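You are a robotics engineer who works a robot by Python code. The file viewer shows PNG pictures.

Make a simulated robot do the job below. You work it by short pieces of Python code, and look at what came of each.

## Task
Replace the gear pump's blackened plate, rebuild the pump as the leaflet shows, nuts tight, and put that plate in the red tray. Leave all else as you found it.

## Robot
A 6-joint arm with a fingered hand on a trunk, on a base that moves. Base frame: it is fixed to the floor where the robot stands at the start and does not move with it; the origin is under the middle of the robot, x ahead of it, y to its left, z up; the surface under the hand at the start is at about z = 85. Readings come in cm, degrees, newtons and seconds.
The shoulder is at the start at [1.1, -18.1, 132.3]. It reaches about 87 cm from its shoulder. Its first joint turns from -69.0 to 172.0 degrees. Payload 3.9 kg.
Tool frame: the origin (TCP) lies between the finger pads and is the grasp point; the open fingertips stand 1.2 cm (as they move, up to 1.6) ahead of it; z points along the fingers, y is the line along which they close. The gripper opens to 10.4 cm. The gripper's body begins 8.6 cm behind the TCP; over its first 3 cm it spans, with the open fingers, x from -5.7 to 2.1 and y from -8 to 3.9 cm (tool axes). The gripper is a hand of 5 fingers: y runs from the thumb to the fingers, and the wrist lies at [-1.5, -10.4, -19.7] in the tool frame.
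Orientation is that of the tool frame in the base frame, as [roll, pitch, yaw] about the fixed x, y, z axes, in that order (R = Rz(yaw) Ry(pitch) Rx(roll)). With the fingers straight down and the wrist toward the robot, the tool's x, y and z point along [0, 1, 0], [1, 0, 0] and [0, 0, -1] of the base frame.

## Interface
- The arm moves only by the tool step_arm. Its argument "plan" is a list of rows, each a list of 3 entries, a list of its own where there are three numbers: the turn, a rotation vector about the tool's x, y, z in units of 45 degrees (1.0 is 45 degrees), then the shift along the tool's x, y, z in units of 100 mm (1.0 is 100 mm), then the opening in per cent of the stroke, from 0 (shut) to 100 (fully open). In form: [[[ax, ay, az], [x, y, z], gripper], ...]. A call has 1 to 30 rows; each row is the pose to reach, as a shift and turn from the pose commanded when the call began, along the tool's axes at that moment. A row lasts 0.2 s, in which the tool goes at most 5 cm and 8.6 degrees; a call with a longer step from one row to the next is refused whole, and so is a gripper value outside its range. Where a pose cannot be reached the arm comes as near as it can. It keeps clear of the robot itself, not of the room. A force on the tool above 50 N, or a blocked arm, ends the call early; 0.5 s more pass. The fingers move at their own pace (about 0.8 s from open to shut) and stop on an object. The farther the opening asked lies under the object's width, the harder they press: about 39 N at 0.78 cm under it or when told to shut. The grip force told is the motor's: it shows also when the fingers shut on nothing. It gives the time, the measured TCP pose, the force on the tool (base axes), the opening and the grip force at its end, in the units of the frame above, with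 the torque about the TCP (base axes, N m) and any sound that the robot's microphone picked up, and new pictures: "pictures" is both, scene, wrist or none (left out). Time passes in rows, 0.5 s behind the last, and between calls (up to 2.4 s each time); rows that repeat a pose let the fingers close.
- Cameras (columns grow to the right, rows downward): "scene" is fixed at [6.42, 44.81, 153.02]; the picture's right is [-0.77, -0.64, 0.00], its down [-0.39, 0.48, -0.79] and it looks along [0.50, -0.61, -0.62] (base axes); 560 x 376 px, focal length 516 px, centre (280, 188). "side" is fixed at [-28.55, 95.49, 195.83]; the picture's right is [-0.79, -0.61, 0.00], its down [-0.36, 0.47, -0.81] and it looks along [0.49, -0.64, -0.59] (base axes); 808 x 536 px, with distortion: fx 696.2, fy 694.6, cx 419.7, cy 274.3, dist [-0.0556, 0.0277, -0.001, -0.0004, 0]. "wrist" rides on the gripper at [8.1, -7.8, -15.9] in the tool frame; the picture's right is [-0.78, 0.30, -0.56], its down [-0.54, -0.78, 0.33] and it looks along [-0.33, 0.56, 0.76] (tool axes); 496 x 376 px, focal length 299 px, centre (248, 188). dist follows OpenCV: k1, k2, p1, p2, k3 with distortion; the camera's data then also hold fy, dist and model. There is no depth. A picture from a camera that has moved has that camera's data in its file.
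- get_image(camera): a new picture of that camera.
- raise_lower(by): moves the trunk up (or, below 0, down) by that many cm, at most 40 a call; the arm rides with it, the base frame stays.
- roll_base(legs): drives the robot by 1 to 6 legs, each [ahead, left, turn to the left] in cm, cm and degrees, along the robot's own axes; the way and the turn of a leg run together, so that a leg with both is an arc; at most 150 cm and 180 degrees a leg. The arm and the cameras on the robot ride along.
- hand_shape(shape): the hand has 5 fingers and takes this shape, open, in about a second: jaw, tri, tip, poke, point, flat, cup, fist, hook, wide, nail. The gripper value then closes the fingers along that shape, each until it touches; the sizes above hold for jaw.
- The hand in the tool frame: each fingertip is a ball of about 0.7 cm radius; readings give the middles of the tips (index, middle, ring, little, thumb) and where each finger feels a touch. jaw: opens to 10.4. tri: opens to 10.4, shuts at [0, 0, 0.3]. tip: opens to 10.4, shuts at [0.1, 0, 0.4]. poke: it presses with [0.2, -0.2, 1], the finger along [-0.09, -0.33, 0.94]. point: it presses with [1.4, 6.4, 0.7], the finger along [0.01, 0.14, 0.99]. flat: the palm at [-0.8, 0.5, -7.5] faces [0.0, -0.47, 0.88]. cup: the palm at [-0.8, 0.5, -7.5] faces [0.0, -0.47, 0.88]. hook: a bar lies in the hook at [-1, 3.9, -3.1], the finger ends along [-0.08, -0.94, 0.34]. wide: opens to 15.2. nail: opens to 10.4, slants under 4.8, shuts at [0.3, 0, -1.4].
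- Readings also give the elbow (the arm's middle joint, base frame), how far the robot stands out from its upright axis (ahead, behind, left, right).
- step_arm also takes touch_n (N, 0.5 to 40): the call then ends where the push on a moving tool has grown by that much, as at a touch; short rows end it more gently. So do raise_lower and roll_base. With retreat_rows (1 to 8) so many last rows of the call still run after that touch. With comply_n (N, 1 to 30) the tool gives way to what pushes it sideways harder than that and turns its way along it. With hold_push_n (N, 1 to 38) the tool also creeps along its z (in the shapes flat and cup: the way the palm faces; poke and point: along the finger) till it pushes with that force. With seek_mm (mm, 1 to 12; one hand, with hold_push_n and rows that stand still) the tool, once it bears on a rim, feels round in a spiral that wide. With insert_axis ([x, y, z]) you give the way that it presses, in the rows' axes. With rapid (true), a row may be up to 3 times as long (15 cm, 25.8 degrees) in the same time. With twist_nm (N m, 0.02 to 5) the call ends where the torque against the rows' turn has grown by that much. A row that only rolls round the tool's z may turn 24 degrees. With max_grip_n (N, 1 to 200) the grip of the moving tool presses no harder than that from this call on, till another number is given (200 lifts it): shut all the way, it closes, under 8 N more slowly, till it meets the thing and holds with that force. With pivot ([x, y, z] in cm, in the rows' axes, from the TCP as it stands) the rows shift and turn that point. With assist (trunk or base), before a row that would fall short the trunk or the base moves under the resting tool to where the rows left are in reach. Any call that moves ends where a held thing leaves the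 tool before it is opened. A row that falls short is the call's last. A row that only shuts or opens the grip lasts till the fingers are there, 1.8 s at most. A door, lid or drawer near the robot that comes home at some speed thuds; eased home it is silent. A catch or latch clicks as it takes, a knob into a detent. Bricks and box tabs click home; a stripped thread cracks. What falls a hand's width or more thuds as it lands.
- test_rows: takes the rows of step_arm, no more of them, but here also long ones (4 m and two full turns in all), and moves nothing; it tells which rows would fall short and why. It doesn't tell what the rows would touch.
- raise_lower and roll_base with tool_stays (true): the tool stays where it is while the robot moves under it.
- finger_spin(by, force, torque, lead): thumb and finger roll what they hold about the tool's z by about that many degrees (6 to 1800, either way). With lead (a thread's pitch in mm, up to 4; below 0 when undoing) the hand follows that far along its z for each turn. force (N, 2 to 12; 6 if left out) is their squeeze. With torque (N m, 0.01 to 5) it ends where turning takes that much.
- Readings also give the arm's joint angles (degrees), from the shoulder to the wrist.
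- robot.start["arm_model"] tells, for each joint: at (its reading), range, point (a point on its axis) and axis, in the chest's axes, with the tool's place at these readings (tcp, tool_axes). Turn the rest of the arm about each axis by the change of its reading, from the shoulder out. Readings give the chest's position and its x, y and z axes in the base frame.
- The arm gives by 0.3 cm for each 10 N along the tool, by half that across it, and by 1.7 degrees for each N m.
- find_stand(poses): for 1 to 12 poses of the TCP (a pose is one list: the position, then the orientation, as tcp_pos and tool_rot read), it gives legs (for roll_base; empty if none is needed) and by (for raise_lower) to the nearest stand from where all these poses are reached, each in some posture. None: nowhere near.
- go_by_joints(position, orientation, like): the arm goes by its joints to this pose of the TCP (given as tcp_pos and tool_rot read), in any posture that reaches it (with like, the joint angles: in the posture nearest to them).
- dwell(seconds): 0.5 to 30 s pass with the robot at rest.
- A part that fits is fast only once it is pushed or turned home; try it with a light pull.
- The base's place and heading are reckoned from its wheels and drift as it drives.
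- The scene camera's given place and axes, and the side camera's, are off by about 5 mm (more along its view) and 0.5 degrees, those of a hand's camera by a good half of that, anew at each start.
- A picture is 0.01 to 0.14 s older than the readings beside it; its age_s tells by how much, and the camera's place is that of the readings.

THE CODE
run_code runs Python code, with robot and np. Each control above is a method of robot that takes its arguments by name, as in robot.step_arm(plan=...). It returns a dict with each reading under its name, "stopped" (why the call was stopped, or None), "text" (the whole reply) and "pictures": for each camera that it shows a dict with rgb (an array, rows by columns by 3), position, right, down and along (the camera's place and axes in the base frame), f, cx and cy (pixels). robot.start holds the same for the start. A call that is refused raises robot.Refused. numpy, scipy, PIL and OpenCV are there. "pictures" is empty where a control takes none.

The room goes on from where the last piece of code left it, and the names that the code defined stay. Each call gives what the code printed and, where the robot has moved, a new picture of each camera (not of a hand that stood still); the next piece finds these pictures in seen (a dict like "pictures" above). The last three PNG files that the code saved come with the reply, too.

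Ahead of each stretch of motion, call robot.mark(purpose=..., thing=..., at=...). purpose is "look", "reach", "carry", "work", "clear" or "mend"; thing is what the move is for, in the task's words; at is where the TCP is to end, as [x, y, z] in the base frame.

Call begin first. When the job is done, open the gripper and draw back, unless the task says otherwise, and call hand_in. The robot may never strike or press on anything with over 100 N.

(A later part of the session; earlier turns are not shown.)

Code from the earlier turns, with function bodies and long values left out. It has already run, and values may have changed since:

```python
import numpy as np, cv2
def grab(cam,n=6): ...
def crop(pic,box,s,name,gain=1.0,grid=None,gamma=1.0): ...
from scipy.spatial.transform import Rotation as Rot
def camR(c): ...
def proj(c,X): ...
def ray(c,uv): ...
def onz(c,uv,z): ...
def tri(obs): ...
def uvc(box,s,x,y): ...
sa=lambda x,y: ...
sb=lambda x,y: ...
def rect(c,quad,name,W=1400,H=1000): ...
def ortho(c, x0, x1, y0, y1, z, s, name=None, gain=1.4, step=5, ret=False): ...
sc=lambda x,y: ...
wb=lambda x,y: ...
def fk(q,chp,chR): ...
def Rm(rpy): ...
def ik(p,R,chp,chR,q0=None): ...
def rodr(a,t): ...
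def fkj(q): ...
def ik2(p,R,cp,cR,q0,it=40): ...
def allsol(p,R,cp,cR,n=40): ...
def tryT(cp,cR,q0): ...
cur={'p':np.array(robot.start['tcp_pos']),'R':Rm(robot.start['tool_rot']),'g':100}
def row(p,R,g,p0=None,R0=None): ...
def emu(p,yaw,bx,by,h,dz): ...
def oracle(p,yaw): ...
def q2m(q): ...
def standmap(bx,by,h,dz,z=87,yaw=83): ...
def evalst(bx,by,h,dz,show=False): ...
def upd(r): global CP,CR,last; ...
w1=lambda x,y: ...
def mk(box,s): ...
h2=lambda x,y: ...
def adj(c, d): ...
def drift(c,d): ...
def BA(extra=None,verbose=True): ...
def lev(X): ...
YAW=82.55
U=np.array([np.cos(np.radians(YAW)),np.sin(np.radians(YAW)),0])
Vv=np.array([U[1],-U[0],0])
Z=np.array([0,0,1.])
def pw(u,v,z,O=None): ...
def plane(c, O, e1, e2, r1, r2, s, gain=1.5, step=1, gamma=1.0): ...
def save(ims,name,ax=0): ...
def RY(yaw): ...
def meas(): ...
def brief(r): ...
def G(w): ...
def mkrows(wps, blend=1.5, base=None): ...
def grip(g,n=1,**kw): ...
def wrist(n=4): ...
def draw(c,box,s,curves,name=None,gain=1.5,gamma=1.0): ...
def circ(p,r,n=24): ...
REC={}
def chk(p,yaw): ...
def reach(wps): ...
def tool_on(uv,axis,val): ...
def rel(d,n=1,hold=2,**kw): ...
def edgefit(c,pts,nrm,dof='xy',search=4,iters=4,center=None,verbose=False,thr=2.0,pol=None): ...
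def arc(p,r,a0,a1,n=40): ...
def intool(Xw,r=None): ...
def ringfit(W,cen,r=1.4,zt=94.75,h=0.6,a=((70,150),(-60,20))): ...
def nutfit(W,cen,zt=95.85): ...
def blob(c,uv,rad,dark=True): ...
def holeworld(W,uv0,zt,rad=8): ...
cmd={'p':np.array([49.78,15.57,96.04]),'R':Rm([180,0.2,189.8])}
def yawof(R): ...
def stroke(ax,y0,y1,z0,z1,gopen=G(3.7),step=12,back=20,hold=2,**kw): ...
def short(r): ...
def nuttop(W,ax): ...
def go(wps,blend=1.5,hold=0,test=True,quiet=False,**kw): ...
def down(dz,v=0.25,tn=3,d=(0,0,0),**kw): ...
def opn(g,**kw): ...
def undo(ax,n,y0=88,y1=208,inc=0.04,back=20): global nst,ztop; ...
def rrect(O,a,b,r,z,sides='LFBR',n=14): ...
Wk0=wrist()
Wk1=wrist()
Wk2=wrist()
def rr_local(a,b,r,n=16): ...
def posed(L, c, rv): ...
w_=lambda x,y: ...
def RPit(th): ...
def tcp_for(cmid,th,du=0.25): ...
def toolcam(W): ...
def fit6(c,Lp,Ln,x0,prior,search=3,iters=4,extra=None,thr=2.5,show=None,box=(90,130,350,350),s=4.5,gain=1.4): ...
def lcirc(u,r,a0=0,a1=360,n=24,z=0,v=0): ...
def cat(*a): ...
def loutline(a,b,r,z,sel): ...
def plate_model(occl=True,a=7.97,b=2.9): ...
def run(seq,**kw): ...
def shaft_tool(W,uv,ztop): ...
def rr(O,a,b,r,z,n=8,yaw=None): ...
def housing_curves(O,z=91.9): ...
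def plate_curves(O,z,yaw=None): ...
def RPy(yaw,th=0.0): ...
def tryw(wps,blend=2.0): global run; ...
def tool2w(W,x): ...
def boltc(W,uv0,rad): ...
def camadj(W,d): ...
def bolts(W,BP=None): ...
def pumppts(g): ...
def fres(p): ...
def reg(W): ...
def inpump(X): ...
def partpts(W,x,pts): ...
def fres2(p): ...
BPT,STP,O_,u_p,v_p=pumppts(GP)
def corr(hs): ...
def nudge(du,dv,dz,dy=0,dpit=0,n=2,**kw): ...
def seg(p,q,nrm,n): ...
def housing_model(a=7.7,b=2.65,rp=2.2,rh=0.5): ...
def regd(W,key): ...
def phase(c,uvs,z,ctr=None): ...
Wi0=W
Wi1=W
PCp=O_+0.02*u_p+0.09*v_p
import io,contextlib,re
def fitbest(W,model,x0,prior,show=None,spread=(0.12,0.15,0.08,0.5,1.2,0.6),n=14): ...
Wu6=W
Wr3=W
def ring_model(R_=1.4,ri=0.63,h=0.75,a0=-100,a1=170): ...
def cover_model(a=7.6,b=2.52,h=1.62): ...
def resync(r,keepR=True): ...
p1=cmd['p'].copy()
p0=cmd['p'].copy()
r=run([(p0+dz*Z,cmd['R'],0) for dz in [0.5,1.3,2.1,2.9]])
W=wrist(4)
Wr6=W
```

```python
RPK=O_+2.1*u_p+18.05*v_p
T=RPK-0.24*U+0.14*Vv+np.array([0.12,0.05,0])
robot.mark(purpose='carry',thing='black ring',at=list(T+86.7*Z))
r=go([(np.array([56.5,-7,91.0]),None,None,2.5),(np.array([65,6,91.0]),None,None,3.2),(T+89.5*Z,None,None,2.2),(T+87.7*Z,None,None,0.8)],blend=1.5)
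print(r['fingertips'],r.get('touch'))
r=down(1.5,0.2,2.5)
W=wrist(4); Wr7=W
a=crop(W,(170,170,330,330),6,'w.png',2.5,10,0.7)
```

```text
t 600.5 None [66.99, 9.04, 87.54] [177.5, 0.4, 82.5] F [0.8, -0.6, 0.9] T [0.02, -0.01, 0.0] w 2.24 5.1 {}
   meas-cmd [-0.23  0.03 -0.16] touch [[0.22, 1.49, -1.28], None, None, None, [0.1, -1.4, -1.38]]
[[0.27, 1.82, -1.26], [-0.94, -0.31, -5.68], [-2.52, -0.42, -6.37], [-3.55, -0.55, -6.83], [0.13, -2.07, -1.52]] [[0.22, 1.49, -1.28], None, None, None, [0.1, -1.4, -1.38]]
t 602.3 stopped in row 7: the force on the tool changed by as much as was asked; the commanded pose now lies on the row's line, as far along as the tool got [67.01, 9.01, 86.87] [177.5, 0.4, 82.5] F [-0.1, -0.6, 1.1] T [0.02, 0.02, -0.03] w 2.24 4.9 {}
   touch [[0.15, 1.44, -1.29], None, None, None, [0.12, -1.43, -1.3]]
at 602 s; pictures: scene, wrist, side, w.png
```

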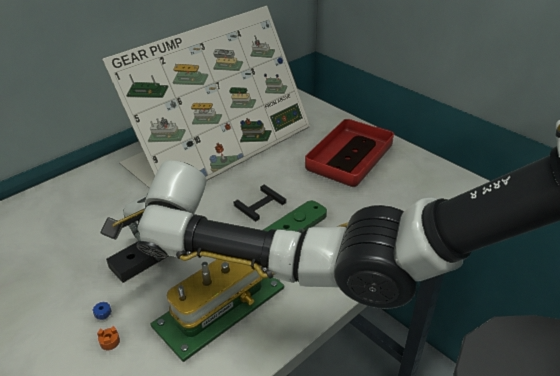

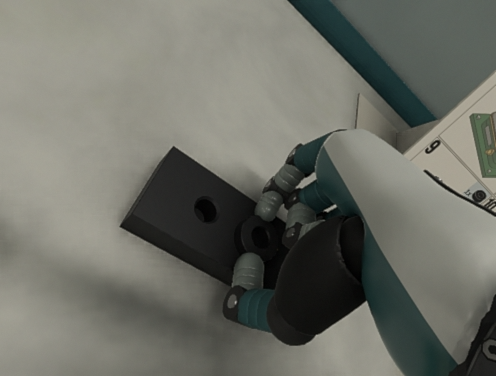

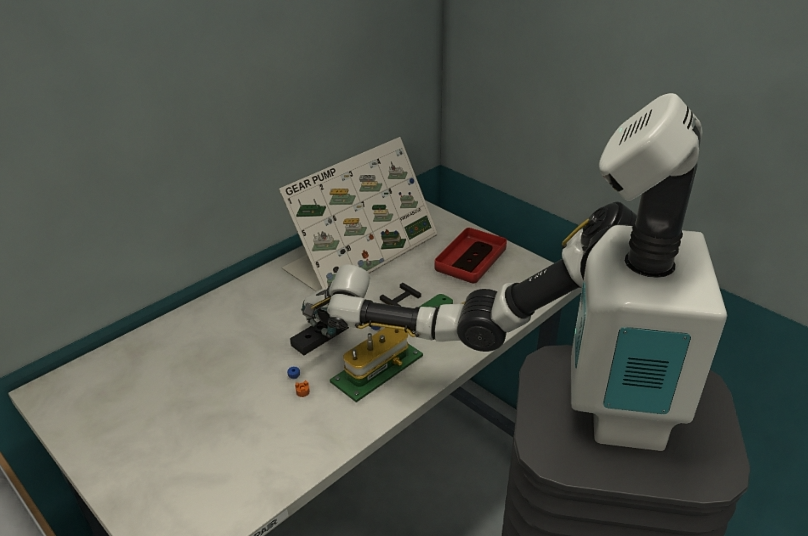

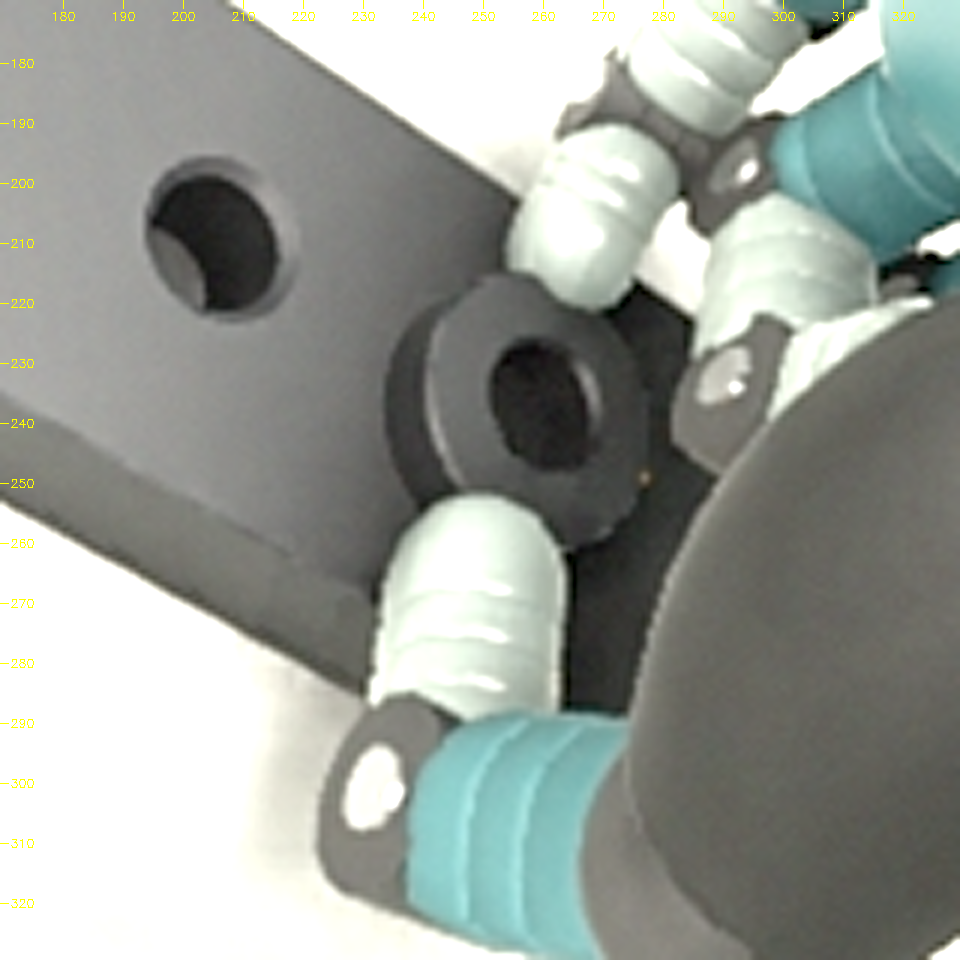

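```python
robot.mark(purpose='clear',thing='black ring',at=list(cmd['p']+4*Z))
p0=cmd['p'].copy()
r=run([(p0,cmd['R'],G(3.5))]); short(r)
REC['ring_park']={'p':p0,'R':cmd['R'].copy(),'meas':np.array(r['tcp_pos']),'W':wrist(3)}
CVc=np.array([51.58,-13.04,0])
r=go([(p0+3.5*Z,None,None,1.5),(np.array([62,0,92.0]),RY(YAW),None,3.5),(CVc+np.array([0.5,0.3,91.5]),RY(YAW),None,3.2)],blend=1.3)
robot.mark(purpose='reach',thing='cover',at=list(CVc+86.3*Z))
r=robot.hand_shape(shape='tri'); upd(r); cur['g']=100
r=go([(CVc+np.array([0.2,0.3,88.4]),RY(YAW),G(6.8),1.1)])
W=wrist(4); Wk5=W
Rt=Rot.from_euler('xyz',W['rot'],degrees=True).as_matrix()
e0=Rot.from_matrix(Rt.T@RY(83.0)).as_euler('xyz',degrees=True)
xc=fitbest(W,cover_model(),np.r_[Rt.T@(CVc+86.5*Z-W['tcp']),e0],[1,1,0.3,0.5,0.5,2],show='w.png')
print(tool2w(W,xc))
for nm,Wx,x0 in [('Wk0',Wk0,None),('Wk1',Wk1,None),('Wk2',Wk2,None)]:
    print(nm,Wx['tcp'],Wx['rot'])
```

```text
t 603.7 None [66.99, 9.0, 86.9] [177.5, 0.4, 82.5] F [0.17, 0.05, 0.84] T [-0.04, 0.03, 0.0] w 3.79 0.0 {}
t 607.3 None [51.75, -12.68, 91.55] [-179.8, 0.2, 82.5] F [0.2, 0.2, 0.3] T [0.02, 0.02, 0.01] w 3.57 0.0 {}
   meas-cmd [-0.33  0.06  0.05] touch None
t 610.3 None [51.61, -12.79, 88.36] [-179.8, 0.2, 82.5] F [0.6, -0.5, 0.9] T [-0.01, 0.03, 0.02] w 6.99 3.9 {}
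   meas-cmd [-0.17 -0.05 -0.04] touch None
fit6 [-0.12  0.1   2.    0.33  1.24 -1.05] sd [0.01 0.04 0.09 0.45 0.83 0.43] n 53 / 57 res 0.12
[ 51.69 -12.93  86.36]
Wk0 [48.99  9.78 93.7 ] [-179.9, 0.0, 82.6]
Wk1 [49.1  9.7 94.6] [-179.8, 0.0, 82.5]
Wk2 [48.98  9.79 98.58] [-179.8, 0.0, 82.5]
at 610 s; pictures: scene, wrist, side, w.png
```

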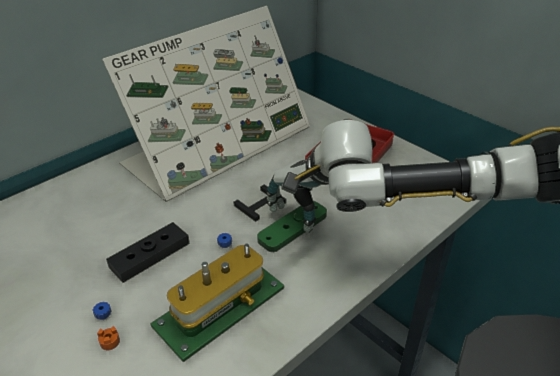

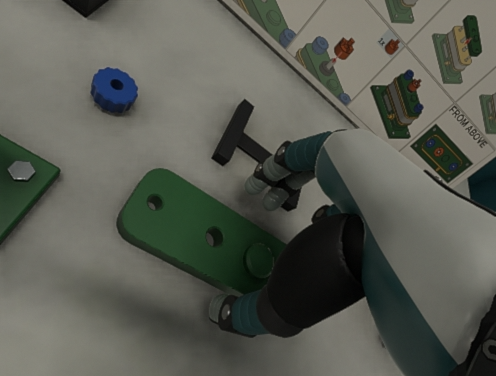

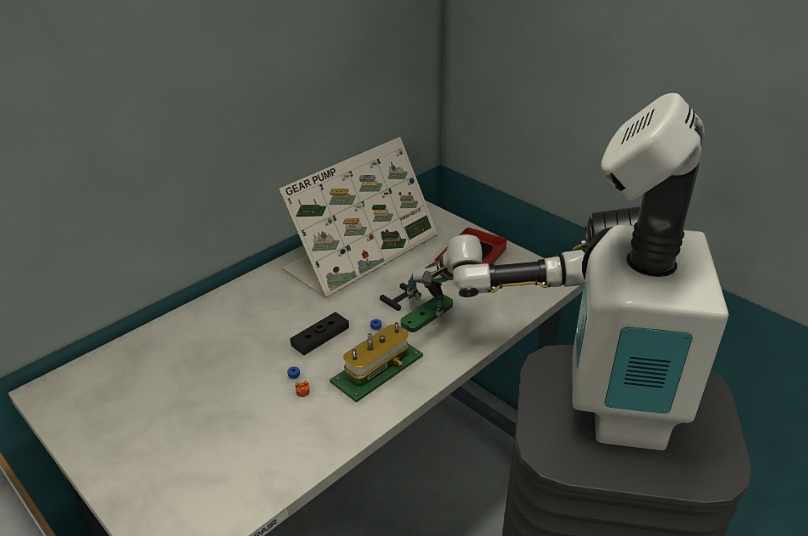

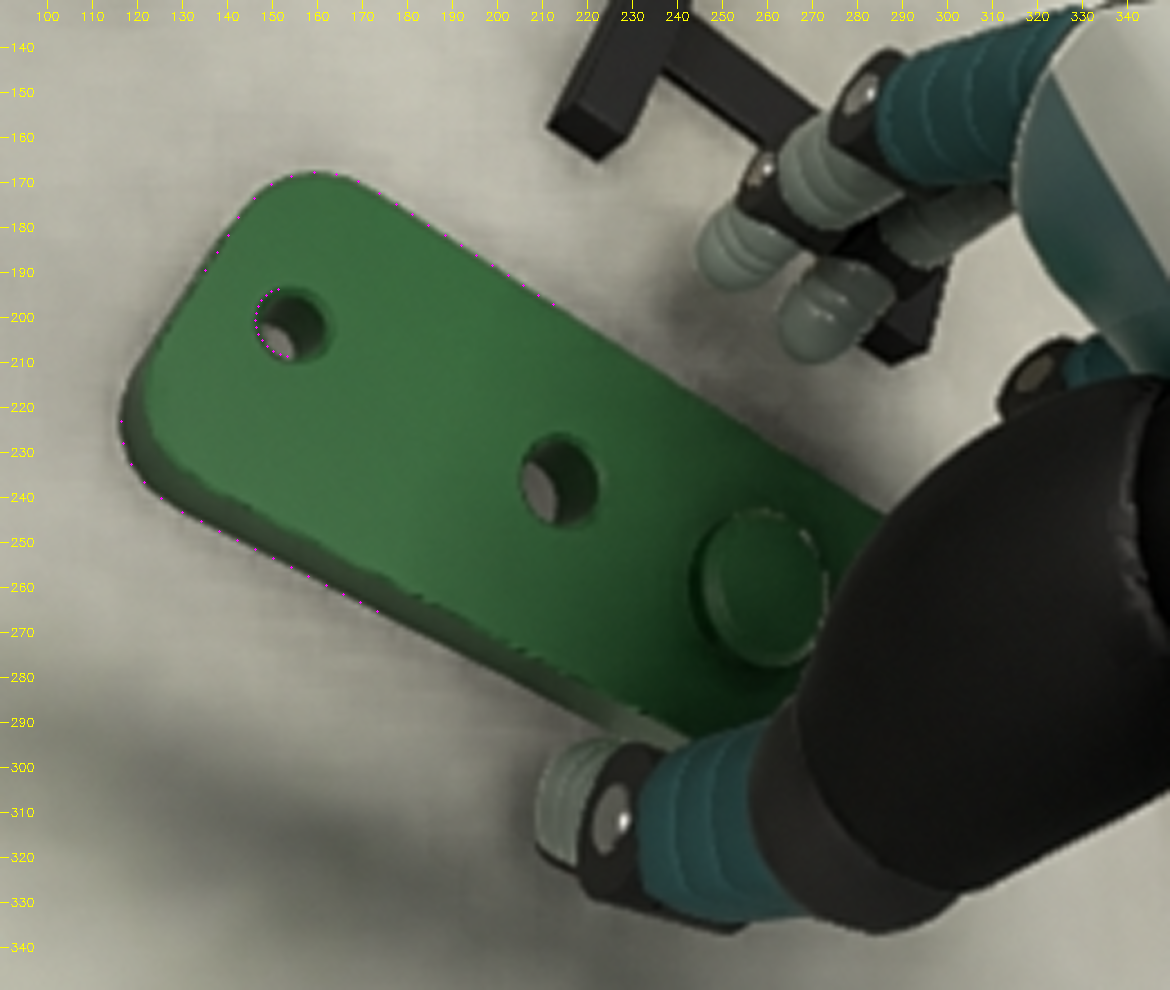

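```python
CH=[(6.3,0,1.5),(-6.3,0,1.5)]
for nm,Wx,x0 in [('Wk0',Wk0,[-0.4,-0.1,-0.3,0,0,0]),('Wk1',Wk1,[-0.4,-0.1,-0.25,0,1,0]),('Wk2',Wk2,[-0.4,-0.1,-0.2,0,1,0])]:
    xx=fitbest(Wx,cover_model(),x0,[1,1,0.3,1,1.5,2],show=nm+'.png' if nm!='Wk1' else None)
    print(nm,np.round(partpts(reg(Wx),xx,CH),2).tolist())
def cover_model2(): return cat(cover_model(),lcirc(1.8,0.7,-120,50,14))
xc2=fitbest(W,cover_model2(),xc,[1,1,0.3,0.5,0.5,2],show='w.png')
```

```text
fit6 [-0.23 -0.01 -0.4   2.2  -0.47  0.09] sd [0.01 0.04 0.08 0.59 0.68 0.4 ] n 53 / 57 res 0.11
reg 3 [ 0.02  0.1  -0.1   0.07 -0.04 -0.  ]
Wk0 [[6.52, 0.08, 92.46], [-6.08, 0.04, 92.55]]
fit6 [-0.23 -0.25 -0.88  6.07  0.56  0.63] sd [0.01 0.04 0.09 0.59 0.61 0.45] n 53 / 57 res 0.19
reg 3 [-0.01  0.11 -0.03  0.05 -0.02  0.04]
Wk1 [[6.5, -0.11, 94.03], [-6.1, -0.29, 93.9]]
fit6 [-0.25 -0.19 -0.79  6.17  0.68 -0.1 ] sd [0.01 0.04 0.08 0.63 0.62 0.42] n 54 / 57 res 0.13
reg 3 [-0.04  0.05 -0.01 -0.01  0.02  0.08]
Wk2 [[6.49, -0.28, 97.95], [-6.11, -0.29, 97.8]]
fit6 [-0.13  0.09  1.93  0.91  1.04 -1.09] sd [0.01 0.03 0.06 0.41 0.44 0.3 ] n 64 / 71 res 0.14
at 610 s; pictures: Wk0.png, Wk2.png, w.png
```

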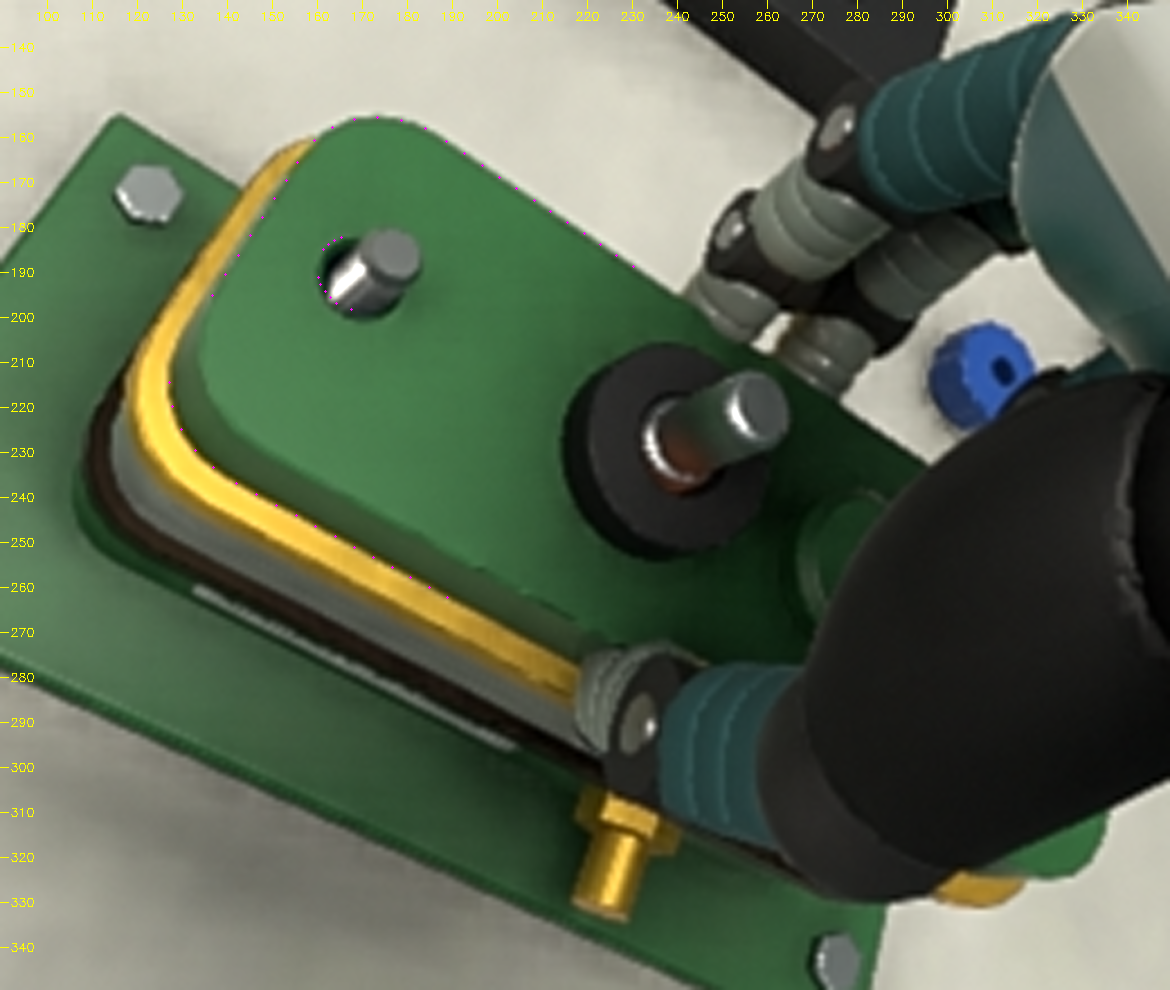

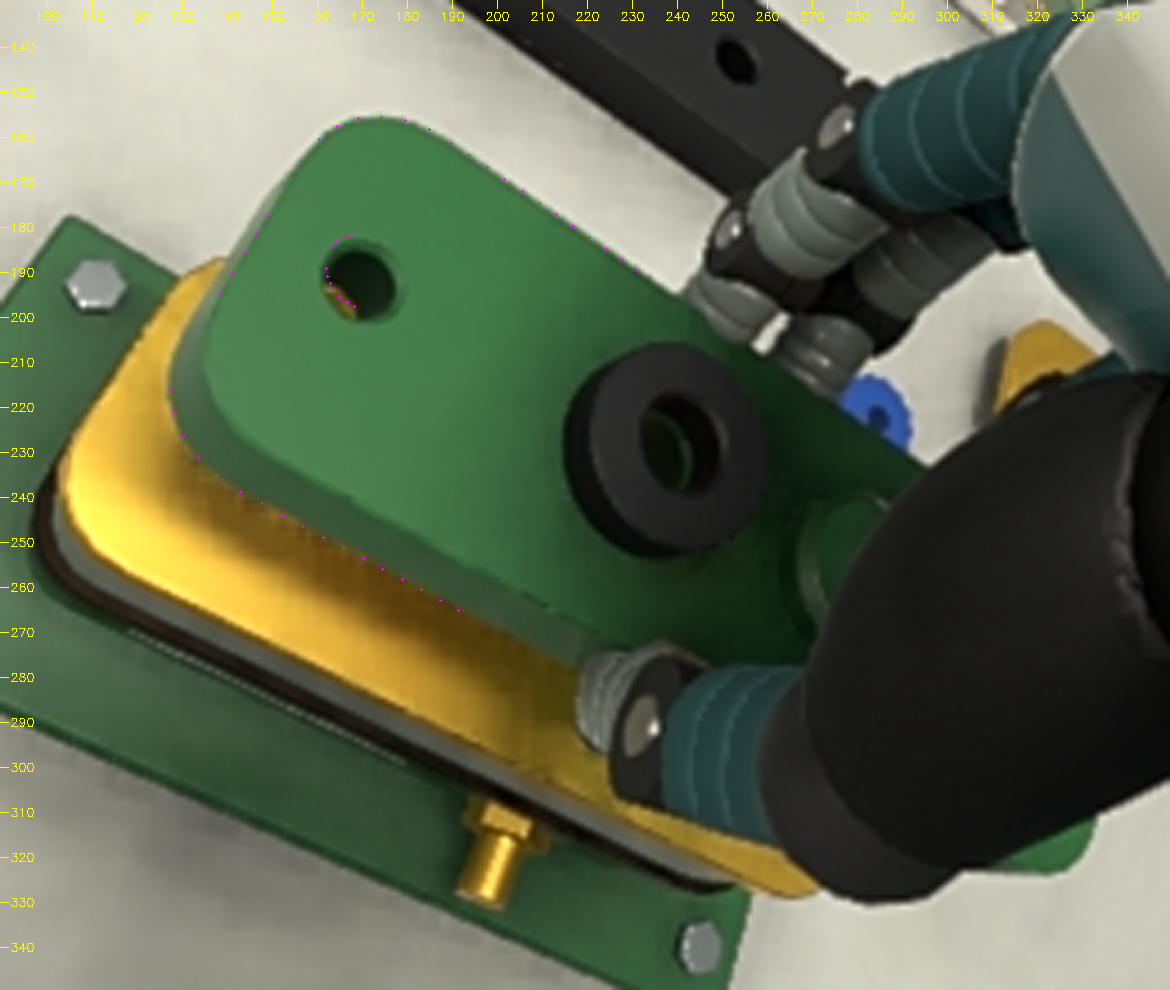

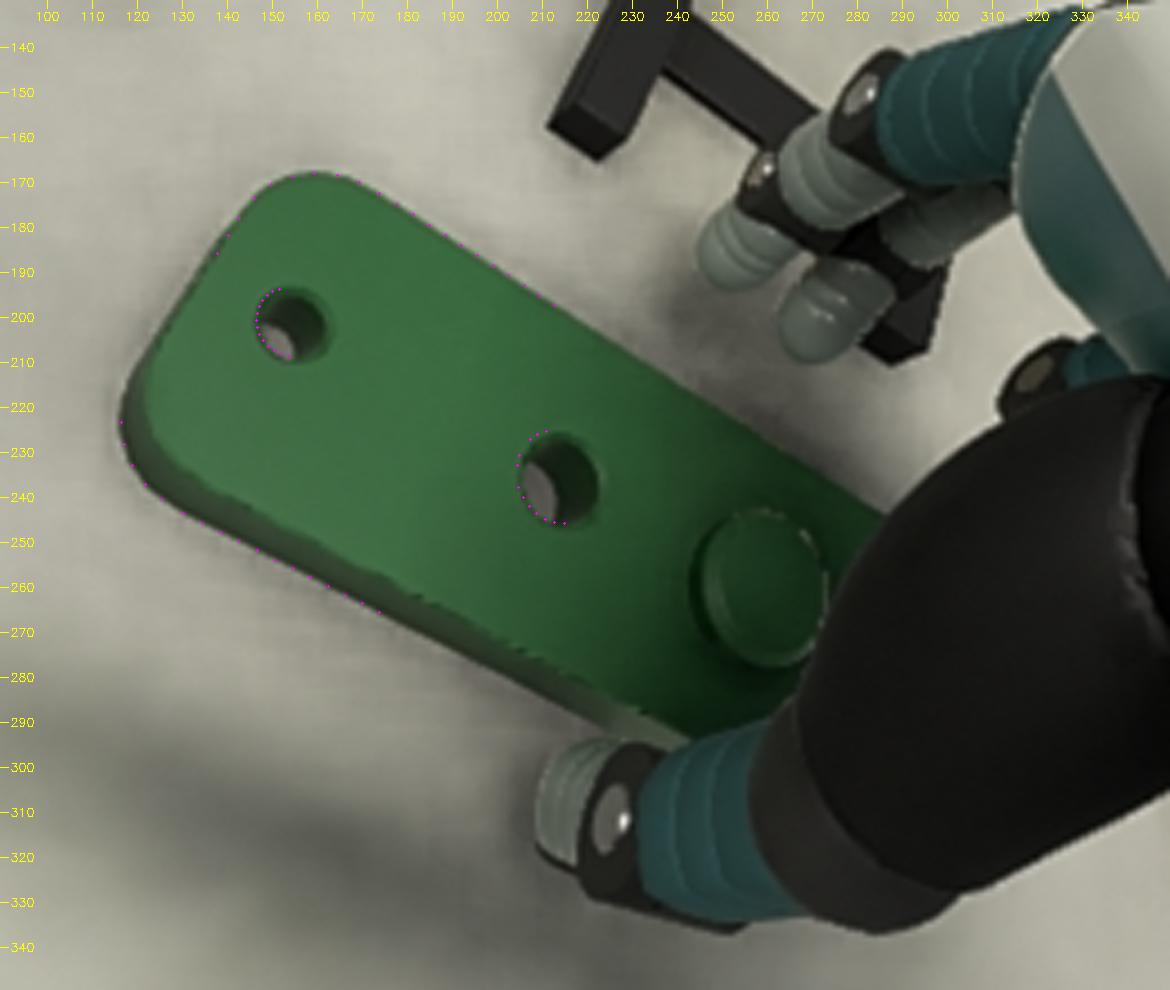

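```python
def quiet(f,*a,**k):
    s=io.StringIO()
    with contextlib.redirect_stdout(s): o=f(*a,**k)
    m=re.findall(r'n (\d+) / (\d+) res ([\d.]+)',s.getvalue())
    return o,(m[-1] if m else None)
c0=reg(Wk0)
for z in [93.7,93.85,94.0,94.15]: print(z,np.round(inpump(onz(c0,(169.8,191.3),z)),2))
def flat0(Wx,yaw,X):
    Rt=Rot.from_euler('xyz',Wx['rot'],degrees=True).as_matrix()
    return np.r_[Rt.T@(np.array(X)-Wx['tcp']),Rot.from_matrix(Rt.T@RY(yaw)).as_euler('xyz',degrees=True)]
for h,b,a in [(1.62,2.52,7.6),(1.4,2.52,7.6),(1.4,2.6,7.6),(1.4,2.6,7.7),(1.25,2.6,7.65),(1.4,2.65,7.7)]:
    out=[]
    for Wx,X,extra in [(Wk5,[51.65,-12.95,86.45],True),(Wr3,[51.6,-13.0,86.45],False),(Wr6,[51.6,-13.0,86.45],False),(c0,O_+0.08*v_p+93.9*Z,False)]:
        m=cover_model(a,b,h); m=cat(m,lcirc(1.8,0.7,-120,50,14)) if extra else m
        xx,q=quiet(fit6,toolcam(Wx),*m,flat0(Wx,83.2 if X[1]<0 else 82.7,X),np.array([1,1,0.3,0.15,0.15,2]))
        Xw=tool2w(Wx,xx); out.append((np.round(inpump(Xw) if X[1]>0 else Xw,2).tolist(),round(xx[5],1),q))
    print(h,b,a); [print('   ',o) for o in out]
```

```text
reg 3 [ 0.02  0.1  -0.1   0.07 -0.04 -0.  ]
93.7 [ 6.36  0.21 93.7 ]
93.85 [ 6.38  0.13 93.85]
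94.0 [ 6.4   0.05 94.  ]
94.15 [ 6.43 -0.02 94.15]
1.62 2.52 7.6
    ([51.64, -12.93, 86.48], np.float64(-0.7), ('65', '71', '0.23'))
    ([51.55, -13.06, 86.42], np.float64(-0.4), ('54', '57', '0.12'))
    ([51.6, -13.01, 86.4], np.float64(-0.6), ('54', '57', '0.12'))
    ([-0.01, 0.15, 93.85], np.float64(-0.3), ('41', '57', '0.13'))
1.4 2.52 7.6
    ([51.52, -12.88, 86.81], np.float64(-0.8), ('69', '71', '0.14'))
    ([51.4, -13.0, 86.65], np.float64(-0.3), ('55', '57', '0.12'))
    ([51.45, -12.96, 86.63], np.float64(-0.5), ('55', '57', '0.13'))
    ([0.01, 0.02, 94.05], np.float64(-0.3), ('42', '57', '0.11'))
1.4 2.6 7.6
    ([51.73, -12.95, 86.34], np.float64(-0.8), ('60', '71', '0.15'))
    ([51.64, -13.1, 86.15], np.float64(-0.3), ('55', '57', '0.15'))
    ([51.68, -13.06, 86.12], np.float64(-0.5), ('55', '57', '0.14'))
    ([-0.05, 0.24, 93.6], np.float64(-0.2), ('42', '57', '0.12'))
1.4 2.6 7.7
    ([51.7, -12.97, 86.35], np.float64(-0.4), ('68', '71', '0.18'))
    ([51.64, -13.16, 86.12], np.float64(-0.2), ('49', '57', '0.13'))
    ([51.69, -13.12, 86.1], np.float64(-0.5), ('50', '57', '0.12'))
    ([0.11, 0.23, 93.59], np.float64(-0.1), ('56', '57', '0.13'))
1.25 2.6 7.65
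    ([51.59, -12.91, 86.63], np.float64(-0.5), ('70', '71', '0.24'))
    ([51.54, -13.11, 86.28], np.float64(-0.3), ('51', '57', '0.11'))
    ([51.59, -13.07, 86.27], np.float64(-0.5), ('55', '57', '0.11'))
    ([-0.03, 0.14, 93.74], np.float64(-0.1), ('42', '57', '0.11'))
1.4 2.65 7.7
    ([51.87, -13.03, 85.77], np.float64(-0.3), ('61', '71', '0.24'))
    ([51.78, -13.23, 85.81], np.float64(-0.2), ('48', '57', '0.13'))
    ([51.83, -13.2, 85.77], np.float64(-0.5), ('50', '57', '0.13'))
    ([0.09, 0.37, 93.31], np.float64(-0.1), ('56', '57', '0.12'))
at 610 s; pictures: none, as the robot has not moved
```

```python
CM=cat(cover_model(7.68,2.55,1.4),lcirc(1.8,0.7,-120,50,14)); CH=[(6.3,0,1.4),(-6.3,0,1.4)]
p0=cmd['p'].copy(); R1=RY(83.0); dl=-0.2*U+0.12*Vv
r=run([(p0+dl*min(1,z/1.0)-z*Z,R1,cur['g']) for z in [0.5,1.0,1.4,1.7,1.85,1.97]],touch_n=3,max_grip_n=20); short(r); print(r.get('touch'))
W=wrist(4); Wk6=W
xc=fitbest(W,CM,flat0(W,83.2,[51.62,-12.93,86.5]),[1,1,0.15,0.2,0.2,2],spread=(0.1,0.1,0.05,0,0,0.5))
r=run([(cmd['p'],cmd['R'],0)]*3,max_grip_n=20); short(r); print(r['fingertips'])
W=wrist(4); Wk7=W
xc=fitbest(W,CM,xc,[1,1,0.05,0.3,0.3,2],spread=(0.1,0.15,0.0,0,0,0.5),show='w.png')
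```

```text
t 611.8 None [51.54, -13.1, 86.63] [-179.8, 0.1, 82.9] F [0.5, 0.6, -0.7] T [-0.01, 0.0, -0.04] w 6.89 0.1 {}
None
fit6 [ 0.08 -0.17 -0.36  2.03 -1.83  0.76] sd [0.01 0.02 0.03 0.19 0.19 0.21] n 70 / 71 res 0.13
t 613.9 None [51.58, -13.09, 86.62] [-179.8, 0.1, 83.0] F [0.16, 0.37, -0.02] T [0.02, -0.05, 0.04] w 4.12 19.5 {}
[[0.82, 2.78, 0.38], [-0.89, 2.8, 0.41], [-2.52, -0.68, -6.33], [-3.62, -0.68, -6.92], [0.01, -3.09, 0.28]]
fit6 [ 0.06 -0.3  -0.38  2.31 -1.87  0.96] sd [0.01 0.02 0.03 0.26 0.26 0.22] n 69 / 71 res 0.13
at 614 s; pictures: scene, wrist, side, w.png
```

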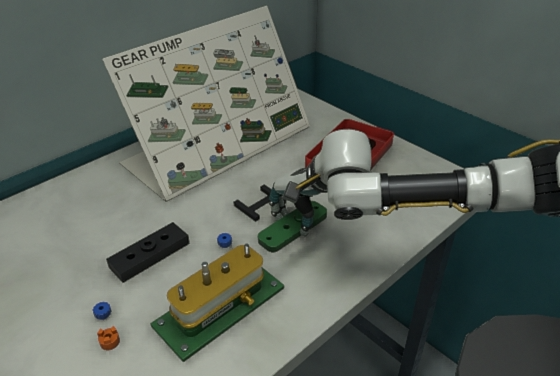

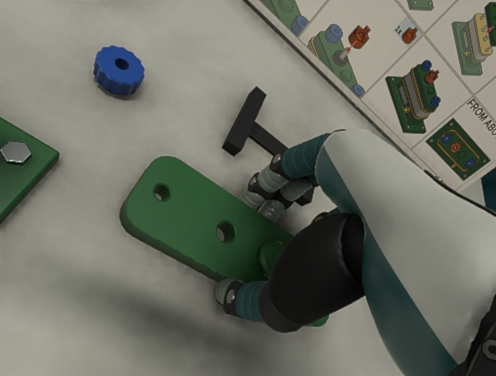

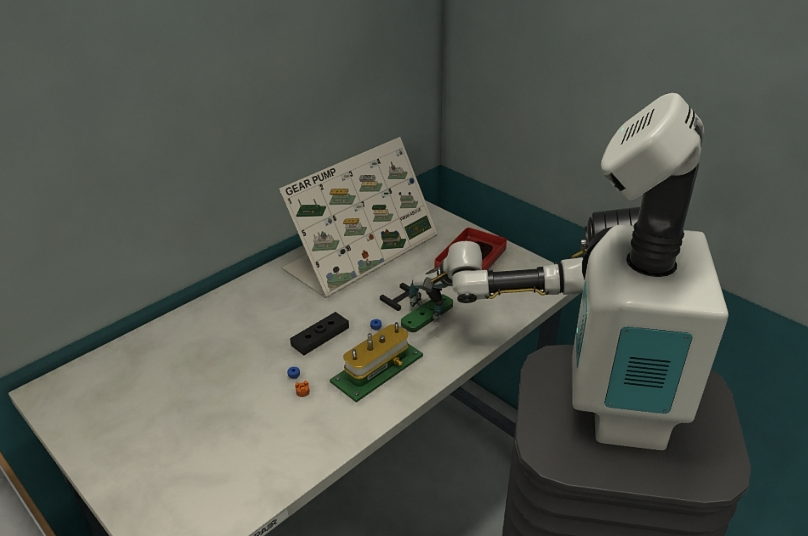

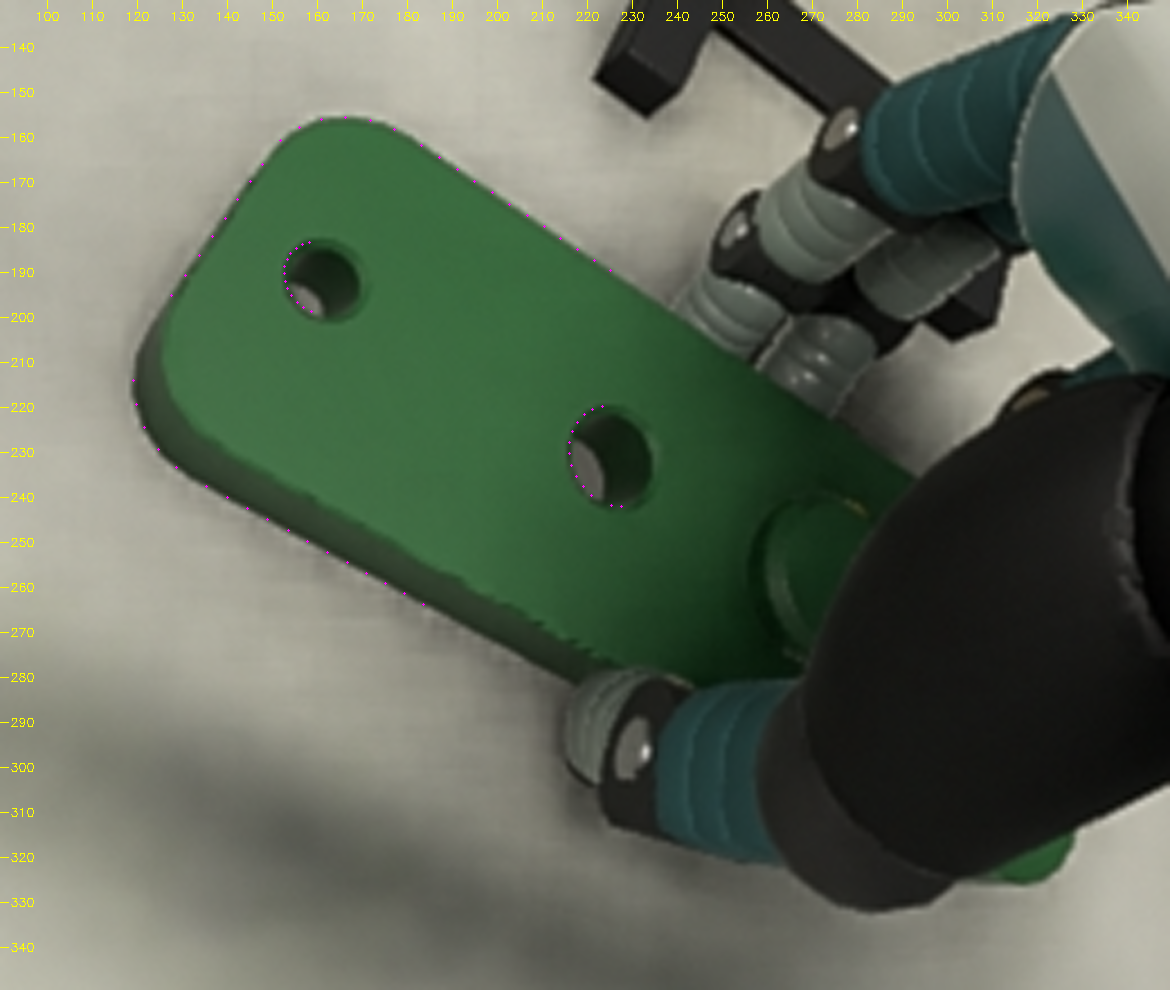

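```python
tc=toolcam(W)
for z in [-0.35,-0.15,0.0,0.1,0.25]:
    A_=onz(tc,(161.7,191.8),z); B_=onz(tc,(225.7,231.0),z); print(z,np.round(A_,2),np.round(B_,2),round(np.linalg.norm(A_-B_),3))
x0=flat0(W,83.2,[51.62,-12.93,86.53]); x0[:2]=[0.05,-0.12]
xc=fit6(tc,*CM,x0,np.array([1,1,0.003,0.01,0.01,2]),show='w.png')
```

```text
-0.35 [ 6.35 -0.31 -0.35] [ 1.9  -0.32 -0.35] 4.454
-0.15 [ 6.32 -0.21 -0.15] [ 1.81 -0.22 -0.15] 4.512
0.0 [ 6.31 -0.14  0.  ] [ 1.75 -0.15  0.  ] 4.555
0.1 [ 6.29 -0.09  0.1 ] [ 1.71 -0.1   0.1 ] 4.584
0.25 [ 6.27 -0.01  0.25] [ 1.65 -0.02  0.25] 4.627
fit6 [ 0.04 -0.21  0.09 -0.2   0.1   1.  ] sd [0.01 0.03 0.   0.01 0.01 0.31] n 63 / 71 res 0.3
at 614 s; pictures: w.png
```

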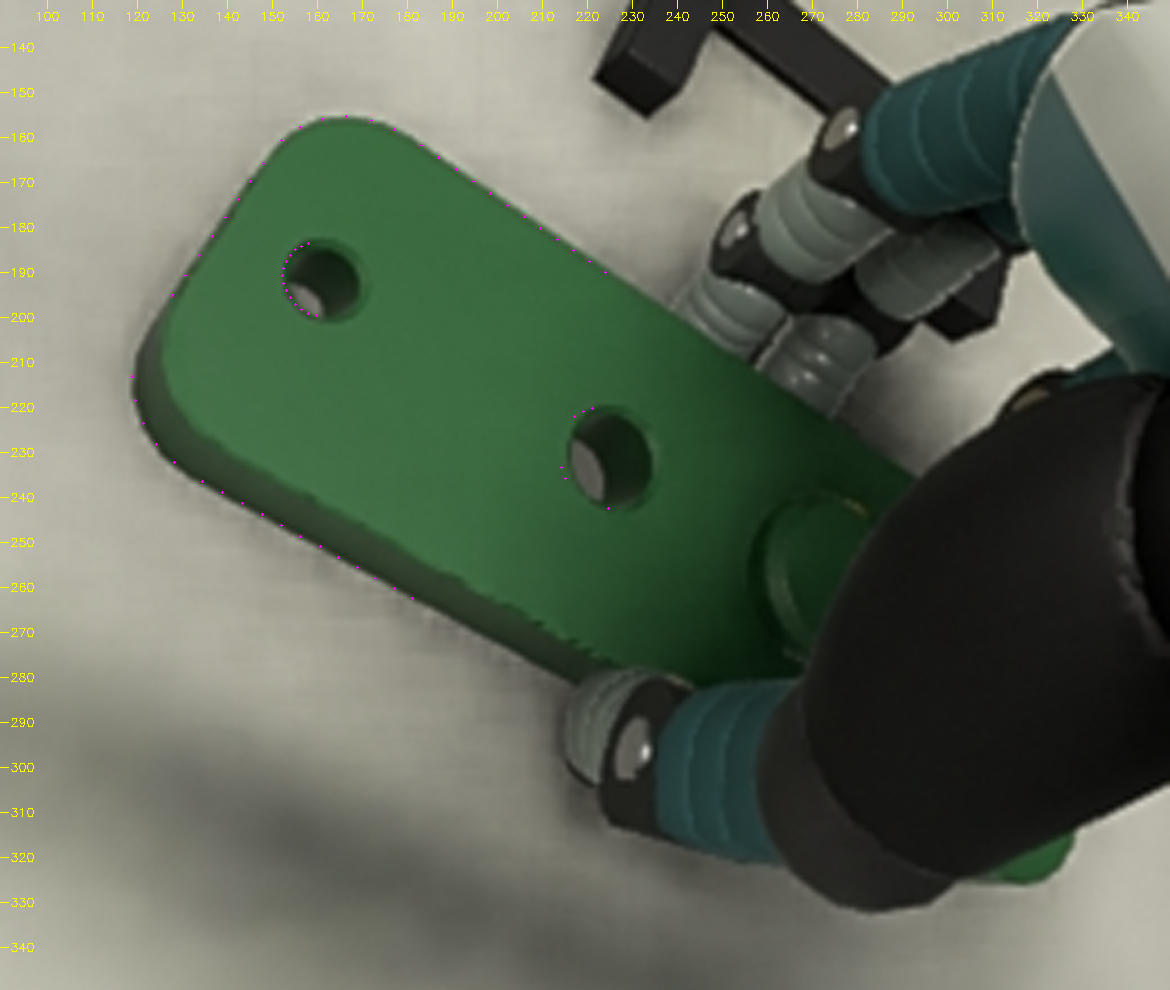

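```python
robot.mark(purpose='carry',thing='cover',at=list(PCp+93.8*Z))
p0=cmd['p'].copy(); RC=RY(82.85)
T=PCp+0.2*Vv+np.array([0.06,0.0,0])
path=[(p0+1.0*Z,None,None,0.5),(p0+4*Z,None,None,1.6),(np.array([54.5,-7,95.5]),RC,None,2.5),(np.array([54.5,2,99.2]),RC,None,3.0),(T+99.5*Z,RC,None,2.0),(T+98.55*Z,RC,None,0.4)]
t=tryw(path,1.3); print(t); assert t.startswith('ok')
r=go(path,blend=1.3); print(r['fingertips'])
W=wrist(4); Wk8=W; c=reg(W)
a=draw(c,(110,140,340,340),5,[],'w.png',1.7,0.8)
```

```text
ok 19 rows
t 618.7 None [49.11, 9.47, 98.46] [-179.7, 0.1, 82.9] F [-0.8, 0.3, -3.3] T [-0.01, -0.02, -0.03] w 3.9 19.7 {}
   meas-cmd [-0.06  0.06 -0.09] touch [[0.85, 2.3, 0.37], [-0.89, 2.31, 0.38], None, None, [-0.06, -2.67, 0.31]]
[[0.94, 2.67, 0.4], [-0.89, 2.8, 0.41], [-2.53, -0.39, -6.58], [-3.74, -0.57, -7.1], [-0.11, -3.16, 0.35]]
reg 3 [ 0.   -0.06  0.06 -0.03  0.    0.03]
at 619 s; pictures: scene, wrist, side, w.png
```

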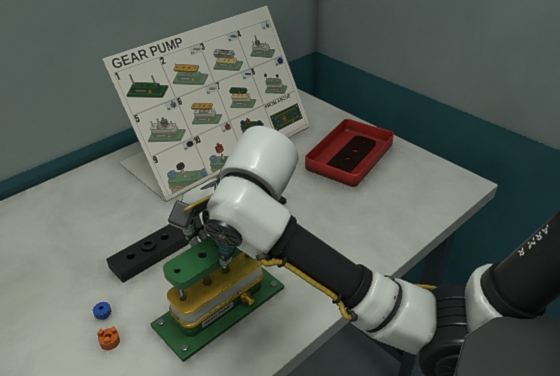

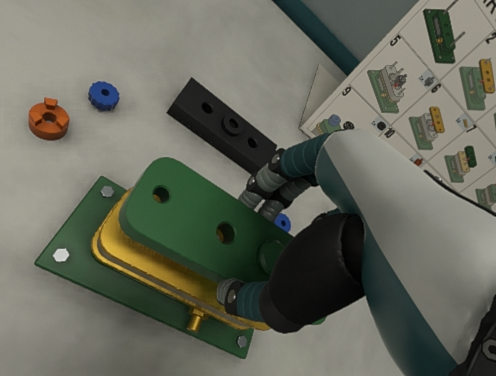

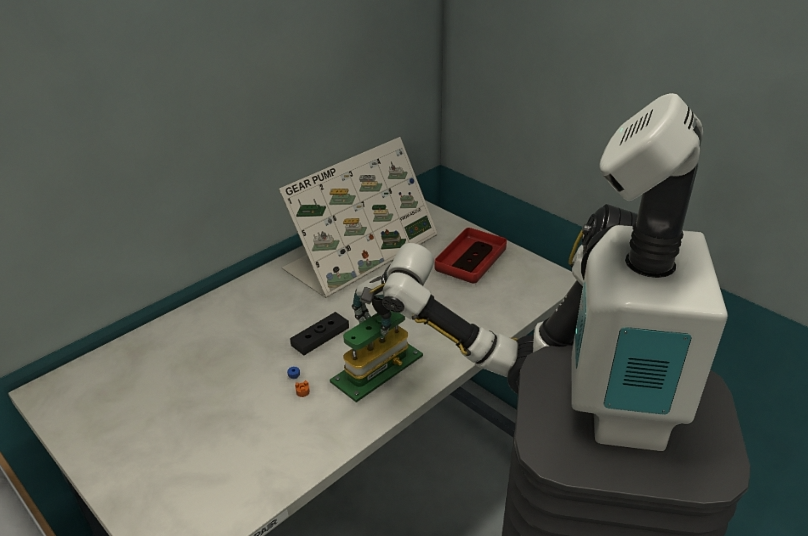

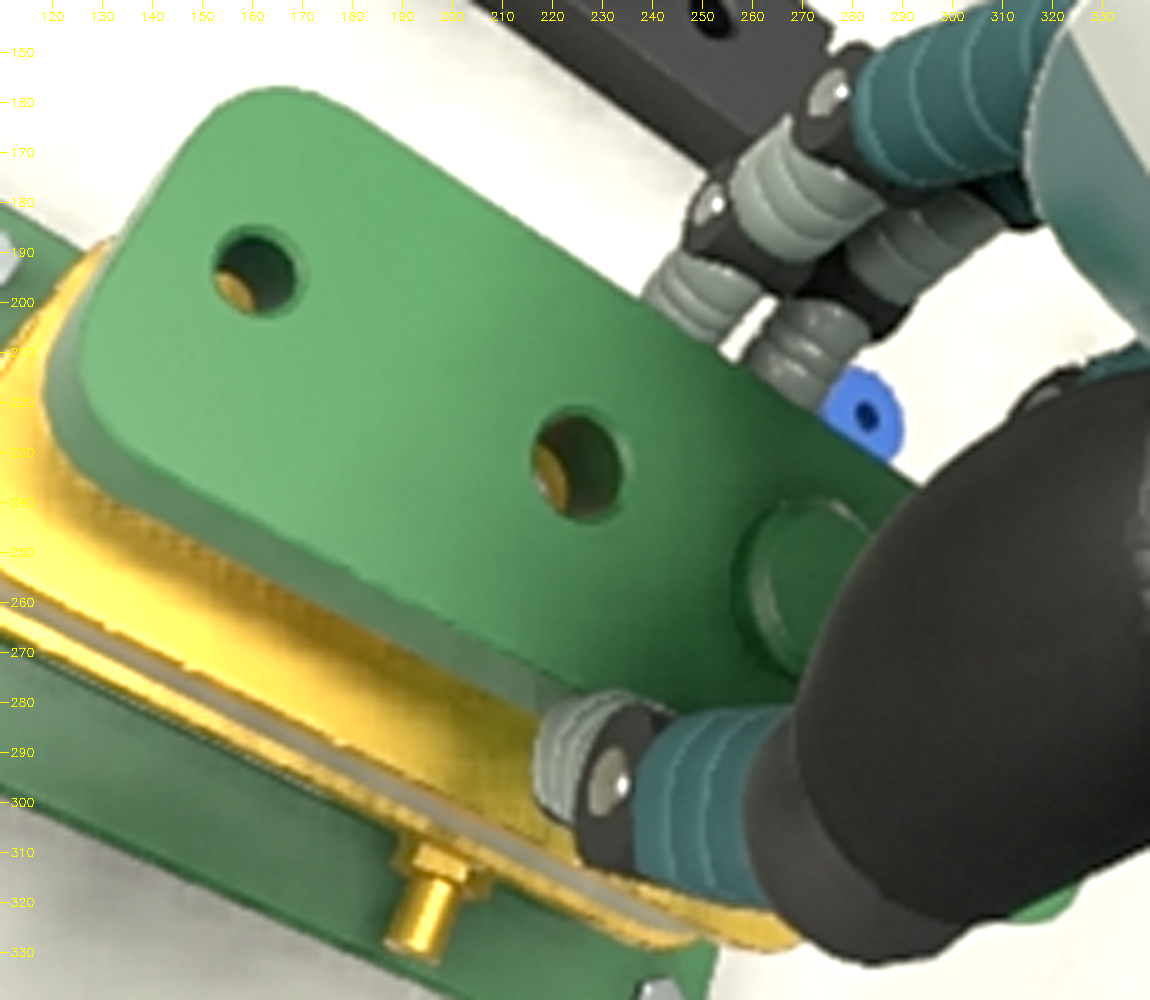

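```python
def right_end(Wx):
    # lower silhouette of the cover's right near corner
    return None
tc=toolcam(W)
def coverpose(W,c,hl,hs,z=-0.07,ry=0.0):
    tc=toolcam(W); A_=onz(tc,hl,z-6.3*np.radians(ry)); B_=onz(tc,hs,z-1.8*np.radians(ry))
    d=(A_-B_); L=np.linalg.norm(d); d/=L; C_=0.5*(A_+B_)-4.05*d
    xx=np.r_[C_,0,ry,np.degrees(np.arctan2(d[1],d[0]))]
    print('L %.2f'%L,np.round(xx,2)); return xx
TGT=np.array([[6.32,0.08],[-6.28,0.10]])
xx=coverpose(W,c,(161.5,193.7),(225.7,232.3)); corr(partpts(c,xx,CH))
CM2=cat(CM,lcirc(-(7.68-1.4),1.4,-150,-100,6,0.05,-(2.55-1.4)))
for nm,Wx in [('table',Wk7),('now',W)]:
    x0=np.r_[0.02,-0.22 if Wx is Wk7 else -0.3,-0.1,0,0,0.3]
    xx=fit6(toolcam(Wx),*CM2,x0,np.array([1,1,0.003,0.01,0.01,2]),show=nm+'.png')
corr(partpts(c,xx,CH))
```

```text
L 4.52 [-0.04 -0.25 -0.07  0.    0.   -0.29]
holes [[6.27, -0.02, 97.17], [-6.33, 0.09, 97.2]] du 0.05 dv 0.05 dyaw -0.43
fit6 [ 0.04 -0.23 -0.1   0.   -0.    0.37] sd [0.01 0.01 0.   0.01 0.01 0.13] n 73 / 77 res 0.22
fit6 [-0.   -0.24 -0.1  -0.    0.   -1.08] sd [0.01 0.01 0.   0.01 0.01 0.12] n 72 / 77 res 0.36
holes [[6.31, -0.1, 97.21], [-6.29, 0.19, 97.23]] du 0.01 dv 0.05 dyaw -1.23
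at 619 s; pictures: table.png, now.png
```

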